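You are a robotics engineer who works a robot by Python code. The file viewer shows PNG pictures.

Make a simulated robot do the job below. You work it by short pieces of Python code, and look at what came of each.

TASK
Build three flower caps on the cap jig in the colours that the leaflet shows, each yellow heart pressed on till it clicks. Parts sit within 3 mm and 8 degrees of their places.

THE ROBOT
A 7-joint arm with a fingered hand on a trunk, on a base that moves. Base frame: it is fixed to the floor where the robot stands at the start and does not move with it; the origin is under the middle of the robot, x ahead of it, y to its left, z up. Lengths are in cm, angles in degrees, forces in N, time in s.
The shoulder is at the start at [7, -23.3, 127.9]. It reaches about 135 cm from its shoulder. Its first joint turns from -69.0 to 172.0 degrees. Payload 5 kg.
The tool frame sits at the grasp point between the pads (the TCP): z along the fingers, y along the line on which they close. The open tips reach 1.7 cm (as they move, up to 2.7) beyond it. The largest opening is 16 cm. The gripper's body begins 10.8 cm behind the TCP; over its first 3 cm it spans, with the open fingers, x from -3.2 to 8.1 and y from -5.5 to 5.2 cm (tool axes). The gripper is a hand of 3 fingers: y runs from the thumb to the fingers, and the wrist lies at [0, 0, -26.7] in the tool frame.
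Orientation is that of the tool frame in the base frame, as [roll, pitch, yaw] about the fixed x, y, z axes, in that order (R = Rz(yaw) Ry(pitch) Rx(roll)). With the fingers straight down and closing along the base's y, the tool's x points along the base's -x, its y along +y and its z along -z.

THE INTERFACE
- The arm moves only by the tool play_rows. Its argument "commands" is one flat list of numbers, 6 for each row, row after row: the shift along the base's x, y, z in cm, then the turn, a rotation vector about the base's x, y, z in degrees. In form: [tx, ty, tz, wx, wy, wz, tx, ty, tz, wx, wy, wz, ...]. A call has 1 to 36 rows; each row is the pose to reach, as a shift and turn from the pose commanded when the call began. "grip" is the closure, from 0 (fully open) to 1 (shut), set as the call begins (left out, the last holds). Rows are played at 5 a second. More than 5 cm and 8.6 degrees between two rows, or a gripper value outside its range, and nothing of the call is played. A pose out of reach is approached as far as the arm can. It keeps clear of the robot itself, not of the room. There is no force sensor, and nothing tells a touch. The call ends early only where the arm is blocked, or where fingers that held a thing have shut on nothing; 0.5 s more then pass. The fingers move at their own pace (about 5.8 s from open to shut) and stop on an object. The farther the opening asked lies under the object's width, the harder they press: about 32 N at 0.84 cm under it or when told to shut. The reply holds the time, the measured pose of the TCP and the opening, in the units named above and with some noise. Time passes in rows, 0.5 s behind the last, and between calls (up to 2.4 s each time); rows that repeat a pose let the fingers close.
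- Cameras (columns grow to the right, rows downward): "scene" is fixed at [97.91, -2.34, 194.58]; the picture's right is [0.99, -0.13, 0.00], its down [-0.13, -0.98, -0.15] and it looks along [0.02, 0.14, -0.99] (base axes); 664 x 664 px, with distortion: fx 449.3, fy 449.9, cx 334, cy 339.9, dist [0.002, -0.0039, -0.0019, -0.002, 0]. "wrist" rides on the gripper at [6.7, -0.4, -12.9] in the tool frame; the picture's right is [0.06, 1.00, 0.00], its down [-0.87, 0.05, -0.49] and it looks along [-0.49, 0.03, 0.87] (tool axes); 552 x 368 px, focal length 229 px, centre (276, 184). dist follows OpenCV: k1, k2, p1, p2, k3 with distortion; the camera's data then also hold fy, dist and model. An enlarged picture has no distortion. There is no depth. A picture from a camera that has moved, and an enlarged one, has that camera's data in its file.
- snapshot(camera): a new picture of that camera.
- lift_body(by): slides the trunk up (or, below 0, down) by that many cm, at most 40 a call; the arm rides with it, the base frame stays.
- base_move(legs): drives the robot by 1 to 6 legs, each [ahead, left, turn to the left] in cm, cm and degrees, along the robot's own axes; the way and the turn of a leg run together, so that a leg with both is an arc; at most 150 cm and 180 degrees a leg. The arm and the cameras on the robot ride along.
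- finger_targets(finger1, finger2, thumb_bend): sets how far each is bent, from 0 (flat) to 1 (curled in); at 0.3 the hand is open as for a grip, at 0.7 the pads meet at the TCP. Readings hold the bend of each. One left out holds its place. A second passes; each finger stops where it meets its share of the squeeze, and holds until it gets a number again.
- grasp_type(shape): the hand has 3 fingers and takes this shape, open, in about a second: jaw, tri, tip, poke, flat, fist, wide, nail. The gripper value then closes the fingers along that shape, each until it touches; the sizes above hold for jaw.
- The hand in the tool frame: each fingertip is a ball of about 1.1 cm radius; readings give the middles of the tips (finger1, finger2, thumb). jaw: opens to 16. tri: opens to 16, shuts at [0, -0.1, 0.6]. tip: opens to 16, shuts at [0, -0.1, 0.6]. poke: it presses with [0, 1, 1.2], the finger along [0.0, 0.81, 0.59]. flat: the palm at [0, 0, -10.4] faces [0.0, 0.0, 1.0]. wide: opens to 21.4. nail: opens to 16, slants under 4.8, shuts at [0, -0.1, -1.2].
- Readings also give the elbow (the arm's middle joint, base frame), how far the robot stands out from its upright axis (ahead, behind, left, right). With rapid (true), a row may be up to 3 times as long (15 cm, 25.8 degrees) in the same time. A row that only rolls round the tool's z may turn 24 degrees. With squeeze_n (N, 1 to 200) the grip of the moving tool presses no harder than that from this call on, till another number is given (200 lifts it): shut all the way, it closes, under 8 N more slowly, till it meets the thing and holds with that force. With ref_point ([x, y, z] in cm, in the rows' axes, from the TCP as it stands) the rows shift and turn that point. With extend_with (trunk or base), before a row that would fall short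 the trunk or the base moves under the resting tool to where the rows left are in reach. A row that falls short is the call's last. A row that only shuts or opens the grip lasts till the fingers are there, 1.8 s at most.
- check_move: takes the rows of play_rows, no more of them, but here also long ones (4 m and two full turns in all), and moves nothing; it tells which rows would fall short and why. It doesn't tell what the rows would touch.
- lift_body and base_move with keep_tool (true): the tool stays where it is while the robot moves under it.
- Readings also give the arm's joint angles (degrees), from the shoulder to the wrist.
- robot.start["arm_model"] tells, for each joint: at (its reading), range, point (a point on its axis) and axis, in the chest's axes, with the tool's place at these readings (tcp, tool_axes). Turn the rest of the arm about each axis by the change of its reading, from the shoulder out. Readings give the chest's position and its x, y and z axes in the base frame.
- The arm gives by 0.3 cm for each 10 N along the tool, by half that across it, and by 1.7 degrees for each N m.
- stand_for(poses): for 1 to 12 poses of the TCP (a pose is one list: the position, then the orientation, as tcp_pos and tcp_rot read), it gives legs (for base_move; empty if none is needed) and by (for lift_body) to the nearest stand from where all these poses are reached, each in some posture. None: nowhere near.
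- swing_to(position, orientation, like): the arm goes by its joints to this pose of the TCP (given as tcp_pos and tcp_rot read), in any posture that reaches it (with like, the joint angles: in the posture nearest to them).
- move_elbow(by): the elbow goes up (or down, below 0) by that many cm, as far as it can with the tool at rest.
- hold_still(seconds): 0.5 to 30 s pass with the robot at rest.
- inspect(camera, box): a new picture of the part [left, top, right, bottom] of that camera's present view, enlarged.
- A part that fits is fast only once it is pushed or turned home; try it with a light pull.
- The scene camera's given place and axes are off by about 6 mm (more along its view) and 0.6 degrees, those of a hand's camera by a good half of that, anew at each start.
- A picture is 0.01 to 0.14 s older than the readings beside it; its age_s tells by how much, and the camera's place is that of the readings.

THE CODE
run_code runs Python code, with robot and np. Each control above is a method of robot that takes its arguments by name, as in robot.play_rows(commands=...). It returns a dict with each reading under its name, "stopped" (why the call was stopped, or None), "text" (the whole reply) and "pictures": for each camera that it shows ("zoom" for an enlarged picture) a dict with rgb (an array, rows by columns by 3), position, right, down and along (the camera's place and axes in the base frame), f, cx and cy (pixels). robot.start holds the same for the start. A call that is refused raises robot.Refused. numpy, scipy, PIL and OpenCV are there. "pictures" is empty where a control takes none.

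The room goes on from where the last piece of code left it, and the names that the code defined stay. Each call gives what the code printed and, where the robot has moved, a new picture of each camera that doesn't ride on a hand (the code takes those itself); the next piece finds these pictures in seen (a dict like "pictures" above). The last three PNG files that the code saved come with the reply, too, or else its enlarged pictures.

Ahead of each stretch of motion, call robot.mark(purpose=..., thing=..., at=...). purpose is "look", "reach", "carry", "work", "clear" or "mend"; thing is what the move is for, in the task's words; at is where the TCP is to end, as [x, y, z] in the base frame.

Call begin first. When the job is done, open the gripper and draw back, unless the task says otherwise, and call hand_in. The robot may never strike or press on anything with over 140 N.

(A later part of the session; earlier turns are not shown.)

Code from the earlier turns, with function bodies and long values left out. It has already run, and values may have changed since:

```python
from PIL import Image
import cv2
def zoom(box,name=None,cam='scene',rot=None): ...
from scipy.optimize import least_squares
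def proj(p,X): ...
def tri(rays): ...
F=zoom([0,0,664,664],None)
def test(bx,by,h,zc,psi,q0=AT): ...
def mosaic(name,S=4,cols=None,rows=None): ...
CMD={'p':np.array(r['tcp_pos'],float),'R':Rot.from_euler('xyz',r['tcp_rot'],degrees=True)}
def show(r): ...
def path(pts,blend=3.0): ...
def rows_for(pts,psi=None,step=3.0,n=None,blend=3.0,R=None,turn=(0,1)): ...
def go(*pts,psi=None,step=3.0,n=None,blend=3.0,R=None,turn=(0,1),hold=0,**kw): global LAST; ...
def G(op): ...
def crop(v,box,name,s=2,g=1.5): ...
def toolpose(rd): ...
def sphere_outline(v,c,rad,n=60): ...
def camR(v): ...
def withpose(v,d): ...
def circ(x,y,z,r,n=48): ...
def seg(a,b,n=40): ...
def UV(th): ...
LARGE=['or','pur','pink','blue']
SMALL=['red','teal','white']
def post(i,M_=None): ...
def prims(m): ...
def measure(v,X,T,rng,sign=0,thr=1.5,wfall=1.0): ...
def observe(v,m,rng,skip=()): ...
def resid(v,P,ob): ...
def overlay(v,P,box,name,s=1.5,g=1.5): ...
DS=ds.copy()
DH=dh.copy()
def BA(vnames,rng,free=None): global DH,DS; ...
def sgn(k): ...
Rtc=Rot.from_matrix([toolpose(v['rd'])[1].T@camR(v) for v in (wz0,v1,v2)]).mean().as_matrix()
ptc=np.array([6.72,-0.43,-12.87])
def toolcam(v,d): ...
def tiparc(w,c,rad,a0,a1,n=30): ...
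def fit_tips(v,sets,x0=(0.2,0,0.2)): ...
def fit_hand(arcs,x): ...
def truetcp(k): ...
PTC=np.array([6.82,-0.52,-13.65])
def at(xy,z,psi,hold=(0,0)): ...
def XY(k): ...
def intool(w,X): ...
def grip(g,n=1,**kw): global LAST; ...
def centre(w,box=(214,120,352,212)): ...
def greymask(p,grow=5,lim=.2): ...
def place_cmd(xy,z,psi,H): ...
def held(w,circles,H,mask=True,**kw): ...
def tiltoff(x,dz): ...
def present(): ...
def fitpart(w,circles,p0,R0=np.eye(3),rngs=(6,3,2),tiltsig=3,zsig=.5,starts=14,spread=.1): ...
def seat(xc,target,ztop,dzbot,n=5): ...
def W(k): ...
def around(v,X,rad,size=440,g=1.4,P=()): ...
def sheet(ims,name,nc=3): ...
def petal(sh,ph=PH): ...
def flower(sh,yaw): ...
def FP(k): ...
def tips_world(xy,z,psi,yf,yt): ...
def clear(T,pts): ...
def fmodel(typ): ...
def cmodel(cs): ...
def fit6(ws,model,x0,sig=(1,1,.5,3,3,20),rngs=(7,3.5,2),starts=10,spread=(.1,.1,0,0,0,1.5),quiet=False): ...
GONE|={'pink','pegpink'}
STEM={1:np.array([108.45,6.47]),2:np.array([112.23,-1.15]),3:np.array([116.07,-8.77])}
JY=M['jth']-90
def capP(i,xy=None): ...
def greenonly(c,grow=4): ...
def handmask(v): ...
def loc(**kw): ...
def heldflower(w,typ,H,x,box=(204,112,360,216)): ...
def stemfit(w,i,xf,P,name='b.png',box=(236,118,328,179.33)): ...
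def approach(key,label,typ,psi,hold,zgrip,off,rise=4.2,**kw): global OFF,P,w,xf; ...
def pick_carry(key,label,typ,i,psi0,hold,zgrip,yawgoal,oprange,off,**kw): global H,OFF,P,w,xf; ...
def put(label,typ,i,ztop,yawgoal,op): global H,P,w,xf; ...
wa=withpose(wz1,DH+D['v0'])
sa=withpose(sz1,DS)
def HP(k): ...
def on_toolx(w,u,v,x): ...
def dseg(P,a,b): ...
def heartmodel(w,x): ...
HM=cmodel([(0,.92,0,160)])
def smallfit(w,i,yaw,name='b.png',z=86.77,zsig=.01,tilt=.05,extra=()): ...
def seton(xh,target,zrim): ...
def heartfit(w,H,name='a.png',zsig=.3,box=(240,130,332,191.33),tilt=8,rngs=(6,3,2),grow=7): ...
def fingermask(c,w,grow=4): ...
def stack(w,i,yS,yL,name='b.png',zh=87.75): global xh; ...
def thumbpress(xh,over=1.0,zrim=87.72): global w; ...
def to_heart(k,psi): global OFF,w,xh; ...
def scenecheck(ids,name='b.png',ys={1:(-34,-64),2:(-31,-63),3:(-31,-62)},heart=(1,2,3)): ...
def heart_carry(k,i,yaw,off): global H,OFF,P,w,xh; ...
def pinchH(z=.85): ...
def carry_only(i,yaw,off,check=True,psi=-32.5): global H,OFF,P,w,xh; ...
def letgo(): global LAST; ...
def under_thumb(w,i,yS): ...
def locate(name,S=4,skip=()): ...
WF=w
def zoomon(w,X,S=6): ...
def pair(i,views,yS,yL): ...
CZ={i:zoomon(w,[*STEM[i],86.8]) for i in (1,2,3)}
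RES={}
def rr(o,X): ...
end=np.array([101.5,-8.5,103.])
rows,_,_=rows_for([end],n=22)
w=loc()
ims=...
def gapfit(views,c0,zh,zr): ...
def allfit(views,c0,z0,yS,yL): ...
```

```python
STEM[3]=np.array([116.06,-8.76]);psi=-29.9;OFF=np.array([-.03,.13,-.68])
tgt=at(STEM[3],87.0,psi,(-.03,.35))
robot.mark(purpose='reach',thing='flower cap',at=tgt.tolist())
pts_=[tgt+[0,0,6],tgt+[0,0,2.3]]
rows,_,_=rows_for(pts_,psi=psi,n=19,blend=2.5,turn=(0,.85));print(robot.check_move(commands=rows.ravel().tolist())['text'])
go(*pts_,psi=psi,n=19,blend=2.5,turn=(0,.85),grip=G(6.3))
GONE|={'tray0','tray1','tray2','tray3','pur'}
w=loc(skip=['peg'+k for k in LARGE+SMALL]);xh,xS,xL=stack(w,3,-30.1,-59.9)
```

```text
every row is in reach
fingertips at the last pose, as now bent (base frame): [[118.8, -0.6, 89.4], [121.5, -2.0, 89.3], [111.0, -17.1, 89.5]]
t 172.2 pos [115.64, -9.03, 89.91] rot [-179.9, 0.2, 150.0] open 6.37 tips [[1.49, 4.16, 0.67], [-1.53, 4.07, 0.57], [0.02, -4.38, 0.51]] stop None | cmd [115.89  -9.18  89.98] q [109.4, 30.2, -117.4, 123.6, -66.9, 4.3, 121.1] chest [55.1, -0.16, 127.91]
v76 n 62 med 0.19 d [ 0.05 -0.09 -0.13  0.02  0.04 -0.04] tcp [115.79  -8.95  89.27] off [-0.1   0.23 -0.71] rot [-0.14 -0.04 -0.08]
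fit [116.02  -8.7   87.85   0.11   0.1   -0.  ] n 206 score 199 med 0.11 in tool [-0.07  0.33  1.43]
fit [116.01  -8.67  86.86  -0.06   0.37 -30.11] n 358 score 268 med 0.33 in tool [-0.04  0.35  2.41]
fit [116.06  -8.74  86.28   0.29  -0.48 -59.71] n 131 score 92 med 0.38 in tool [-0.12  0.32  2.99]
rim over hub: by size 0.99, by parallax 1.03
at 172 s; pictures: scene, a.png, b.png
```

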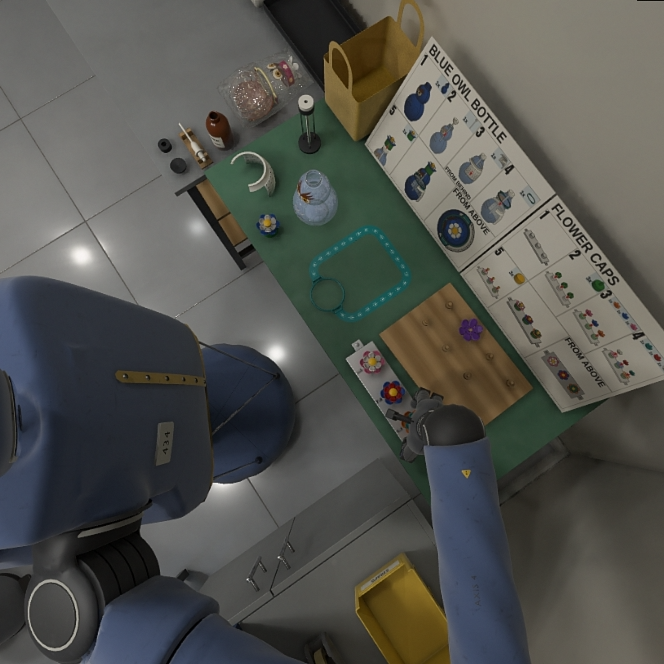

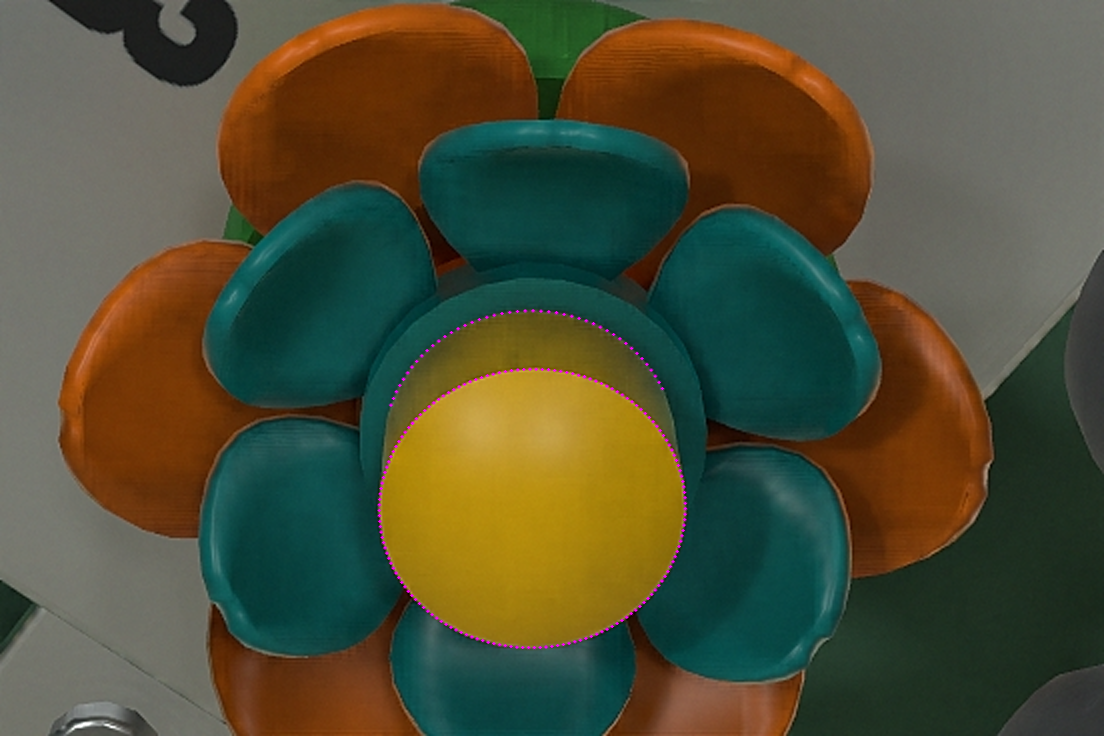

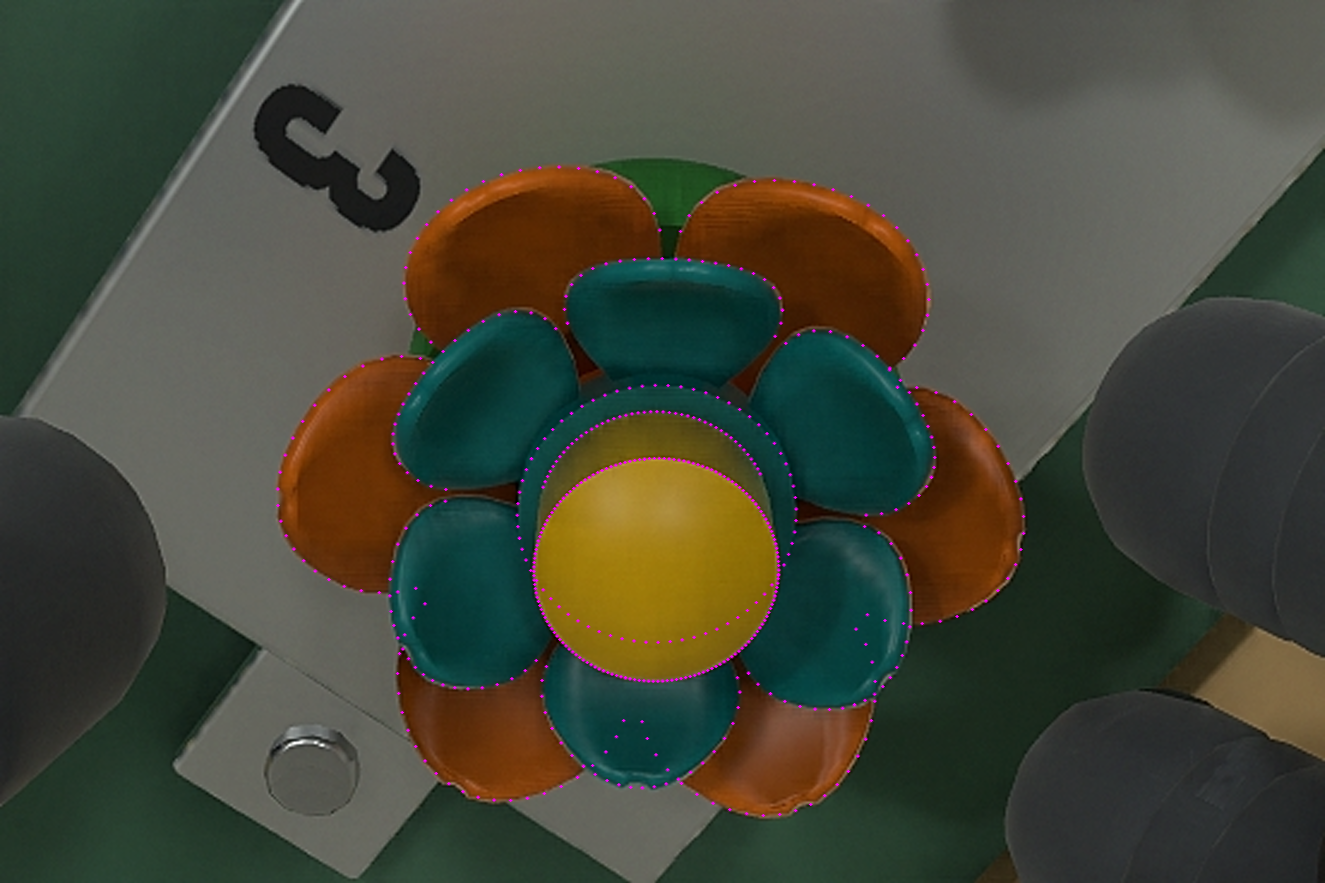

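```python
go(CMD['p']+[.03,-.02,-2.2],n=3)
r=grip(1,n=2,squeeze_n=5)
B=[236,108,328,169.33]
c0=robot.inspect(camera='wrist',box=B)['pictures']['zoom']
Pg=CMD['p'].copy()
robot.mark(purpose='work',thing='flower cap',at=(Pg+[0,0,.5]).tolist())
go(Pg+[0,0,.5],n=3)
c1=robot.inspect(camera='wrist',box=B)['pictures']['zoom']
Image.fromarray(np.clip(np.hstack([c0['rgb'],c1['rgb']])*1.4,0,255).astype(np.uint8)).resize((1656,552),Image.LANCZOS).save('a.png')
for c in (c0,c1):
    a=c['rgb'].astype(float);g=(a[...,1]>1.6*a[...,0])&(a[...,1]>1.6*a[...,2]);o=(a[...,0]>1.7*a[...,1])&(a[...,0]>40)
    print('cap edge row',np.nonzero(g[:,230:330].sum(1)>10)[0][0],'orange top row',np.nonzero(o.sum(1)>10)[0][0])
for z in (84.0,84.45): print(proj(toolcam(c1,np.r_[Rtc.T@(PTC-ptc),DH[3:]]),[2.15,.35,87.0-z]))
```

```text
t 173.3 pos [115.6, -8.99, 87.84] rot [-180.0, 0.1, 150.1] open 6.37 tips [[1.49, 4.16, 0.67], [-1.53, 4.07, 0.57], [0.02, -4.38, 0.51]] stop None | cmd [115.92  -9.2   87.78] q [108.1, 29.8, -118.7, 123.2, -65.6, 2.5, 120.7] chest [55.09, -0.15, 127.86]
t 174.5 pos [115.61, -9.02, 87.83] rot [-180.0, 0.1, 150.0] open 4.83 tips [[1.61, 3.5, 0.57], [-1.45, 3.58, 0.59], [0.02, -3.51, 0.47]] stop None | cmd [115.92  -9.2   87.78] q [108.1, 29.8, -118.7, 123.2, -65.6, 2.5, 120.7] chest [55.1, -0.15, 127.86]
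t 175.4 pos [115.78, -9.22, 88.35] rot [-180.0, 0.2, 150.0] open 4.78 tips [[1.61, 3.5, 0.57], [-1.45, 3.58, 0.59], [0.02, -3.51, 0.47]] stop None | cmd [115.92  -9.2   88.28] q [108.4, 29.9, -118.5, 123.2, -65.9, 2.9, 120.7] chest [55.1, -0.16, 127.87]
cap edge row 123 orange top row 132
cap edge row 121 orange top row 133
[290.91 121.34]
[292.02 131.9 ]
at 175 s; pictures: scene, a.png
```

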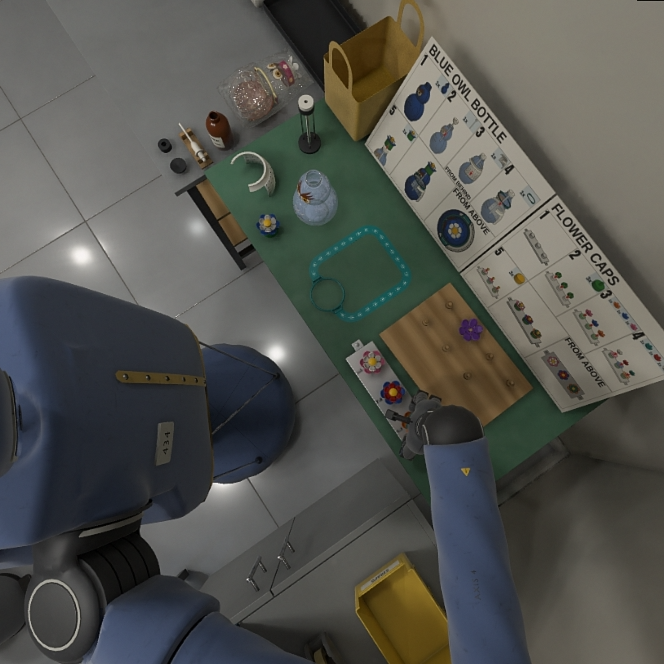

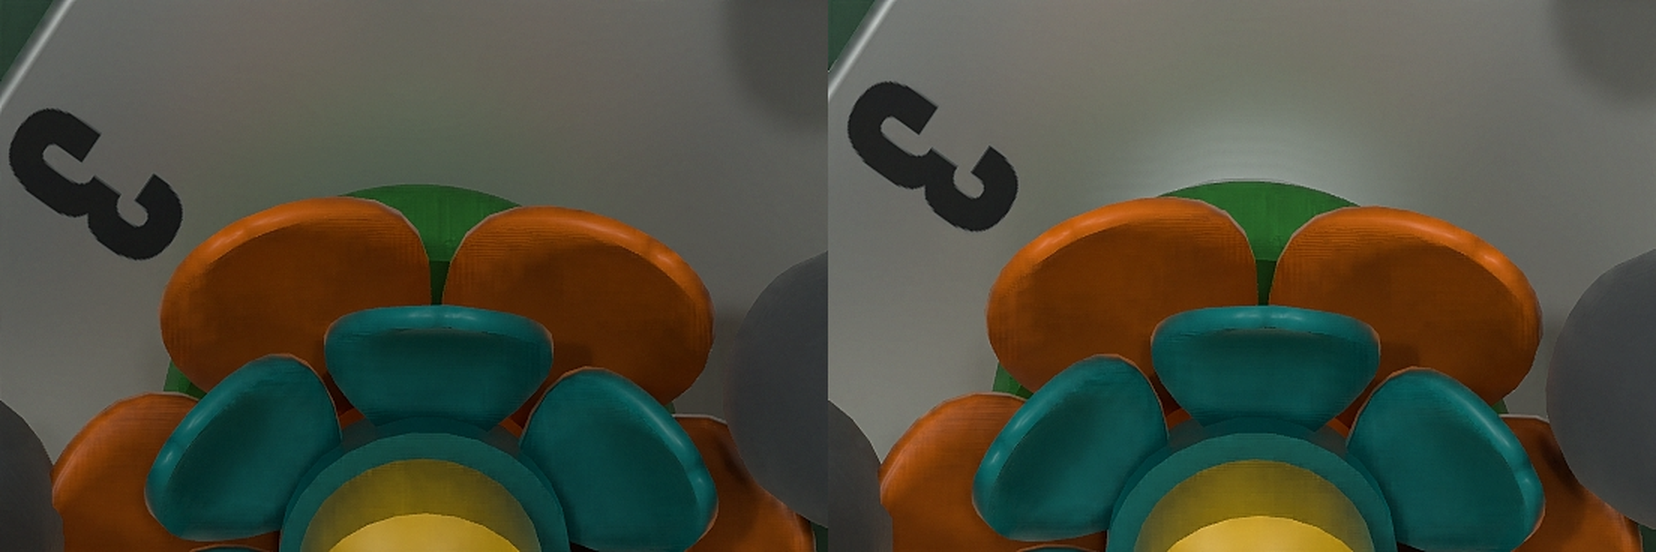

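```python
robot.mark(purpose='carry',thing='flower cap',at=Pg.tolist())
go(Pg+[0,0,-.08],psi=-33.0,n=3)
robot.mark(purpose='clear',thing='flower caps',at=[101.5,-8.5,103.])
grip(G(6.6))
pts_=[CMD['p']+[0,0,7],[101.5,-8.5,103.]]
rows,_,_=rows_for(pts_,psi=-15,n=17,turn=(.3,1));t=robot.check_move(commands=rows.ravel().tolist())['text'];print(t);assert t.startswith('every row')
go(*pts_,psi=-15,n=17,turn=(.3,1),grip=0,squeeze_n=200)
scenecheck([1,2,3],ys={1:(-35,-65),2:(-33.5,-61),3:(-33,-63)})
w=loc(skip=['peg'+k for k in LARGE+SMALL])
for i,(yS,yL) in {1:(-35,-65),2:(-33.3,-60.3),3:(-33,-63)}.items():
    q=proj(withpose(F,DS),[*STEM[i],86.5]);sv=withpose(zoom([float(x) for x in (q[0]-55,q[1]-55,q[0]+55,q[1]+55)]),DS);sv['fl']=sv['rgb'].astype(np.float32)
    allfit([sv,zoomon(w,[*STEM[i],86.8])],post(i)[:2],87.71,yS,yL)
print('goal yaws',JY,JY+30)
crop(w,[0,0,2208,1472],'a.png',.55)
```

```text
t 176.2 pos [115.63, -9.2, 87.64] rot [-180.0, -0.1, 147.2] open 4.78 tips [[1.61, 3.5, 0.57], [-1.5, 3.38, 0.69], [0.02, -3.51, 0.47]] stop None | cmd [115.92  -9.2   87.7 ] q [107.8, 30.0, -118.4, 123.0, -65.9, 2.6, 123.3] chest [55.09, -0.15, 127.87]
t 177.4 pos [115.49, -9.25, 87.7] rot [-180.0, -0.1, 147.2] open 6.47 tips [[1.54, 4.25, 0.59], [-1.52, 4.33, 0.63], [-0.04, -4.47, 0.49]] stop None | cmd [115.92  -9.2   87.7 ] q [107.7, 30.0, -118.4, 123.0, -65.8, 2.5, 123.3] chest [55.1, -0.15, 127.87]
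every row is in reach
fingertips at the last pose, as now bent (base frame): [[100.9, -3.9, 102.5], [103.8, -4.7, 102.5], [100.1, -12.8, 102.6]]
t 181.2 pos [101.28, -8.37, 103.01] rot [-179.9, 0.2, 165.0] open 16.01 tips [[1.51, 9.1, 0.71], [-1.48, 9.15, 0.65], [0.03, -9.18, 0.47]] stop None | cmd [101.5  -8.5 103. ] q [121.6, 31.4, -107.7, 142.7, -68.6, 15.5, 125.7] chest [54.92, -0.05, 127.74]
flower 1 post [108.45   6.43]
fit [108.46   6.48  86.24  -0.65  -0.75 -64.95] n 143 score 110 med 0.25 in tool 
fit [108.46   6.47  86.77  -0.47   0.25 -35.  ] n 214 score 184 med 0.16 in tool 
fit [108.48   6.49  87.72  -0.     0.     0.  ] n 40 score 36 med 0.10 in tool 
flower 2 post [112.28  -1.19]
fit [112.25  -1.29  86.24   0.17   0.42 -60.29] n 141 score 127 med 0.18 in tool 
fit [112.23  -1.27  86.77  -0.05   0.3  -33.29] n 211 score 184 med 0.16 in tool 
fit [112.27  -1.25  87.72   0.    -0.    -0.  ] n 40 score 38 med 0.08 in tool 
flower 3 post [116.1  -8.8]
fit [115.98  -8.8   86.24   0.53   0.65 -61.78] n 139 score 124 med 0.19 in tool 
fit [115.98  -8.8   86.77  -0.     0.   -31.8 ] n 210 score 174 med 0.25 in tool 
fit [116.04  -8.79  87.72  -0.    -0.    -0.  ] n 40 score 39 med 0.10 in tool 
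v77 n 123 med 0.26 d [-0.05 -0.04  0.11  0.03 -0.03  0.14] tcp [101.55  -8.43 102.2 ] off [ 0.05  0.07 -0.8 ] rot [-0.04 -0.03 -0.03]
rim 87.703  rim-S 0.981  S-L 0.545  rim-L 1.526
rim 87.729  rim-S 0.987  S-L 0.528  rim-L 1.515
rim 87.737  rim-S 0.989  S-L 0.519  rim-L 1.509
goal yaws -63.314068175161836 -33.314068175161836
at 181 s; pictures: scene, b.png, a.png
```

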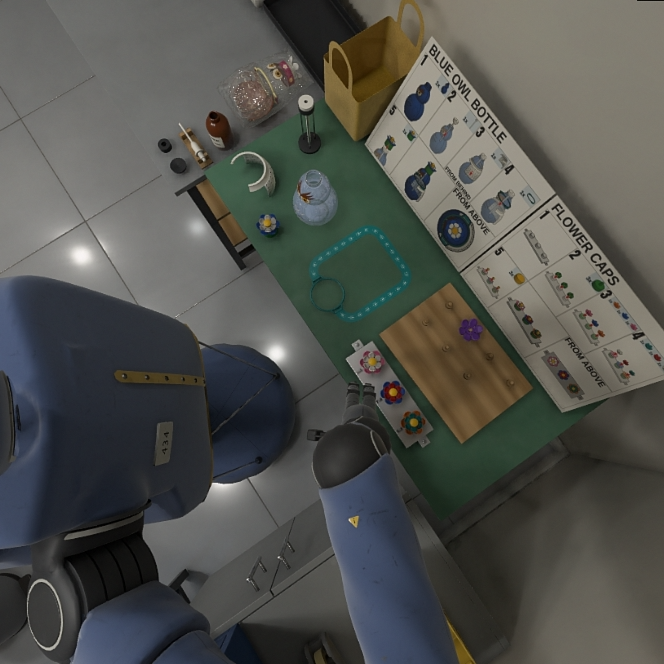

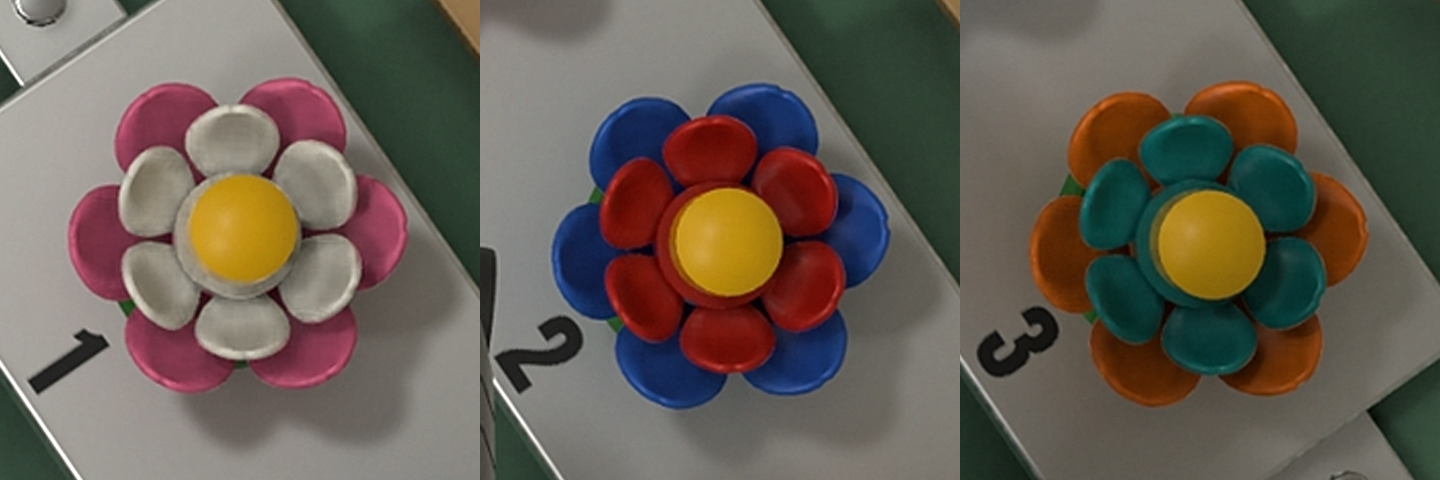

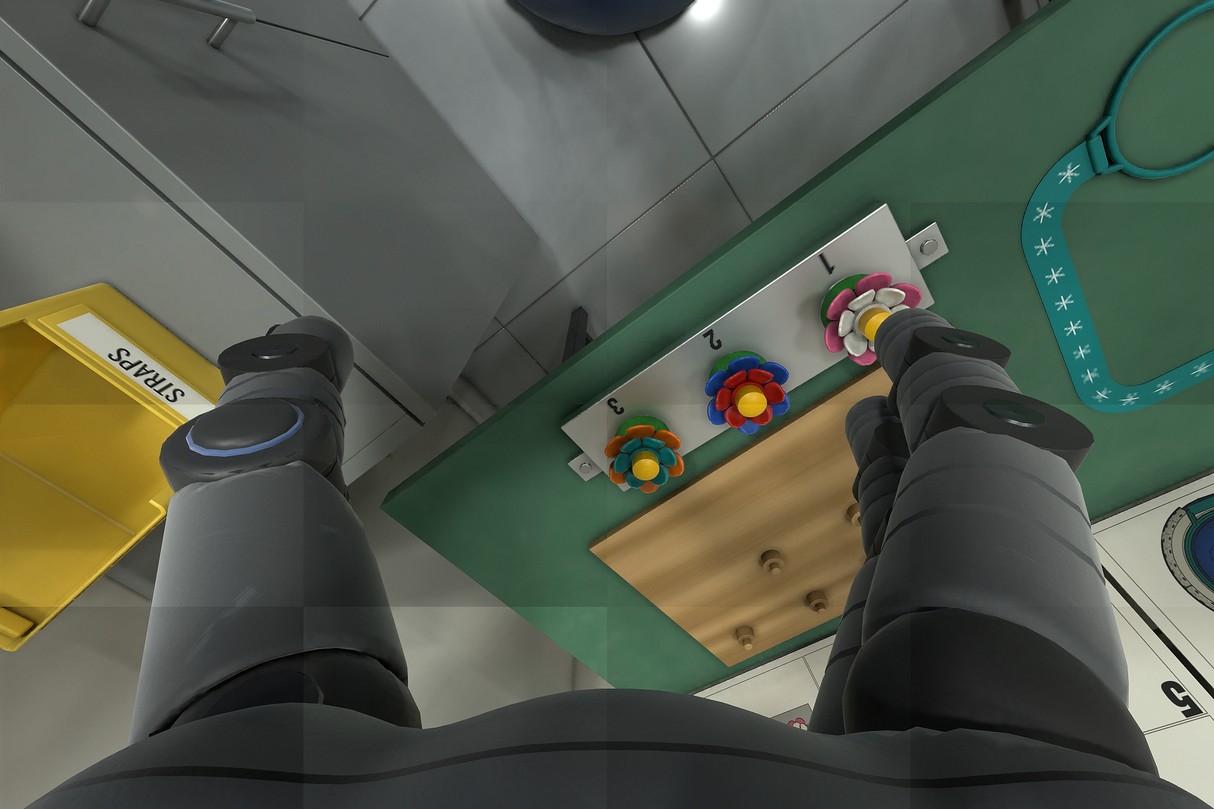

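Request:
hand_in()

```text
Handed in.
```

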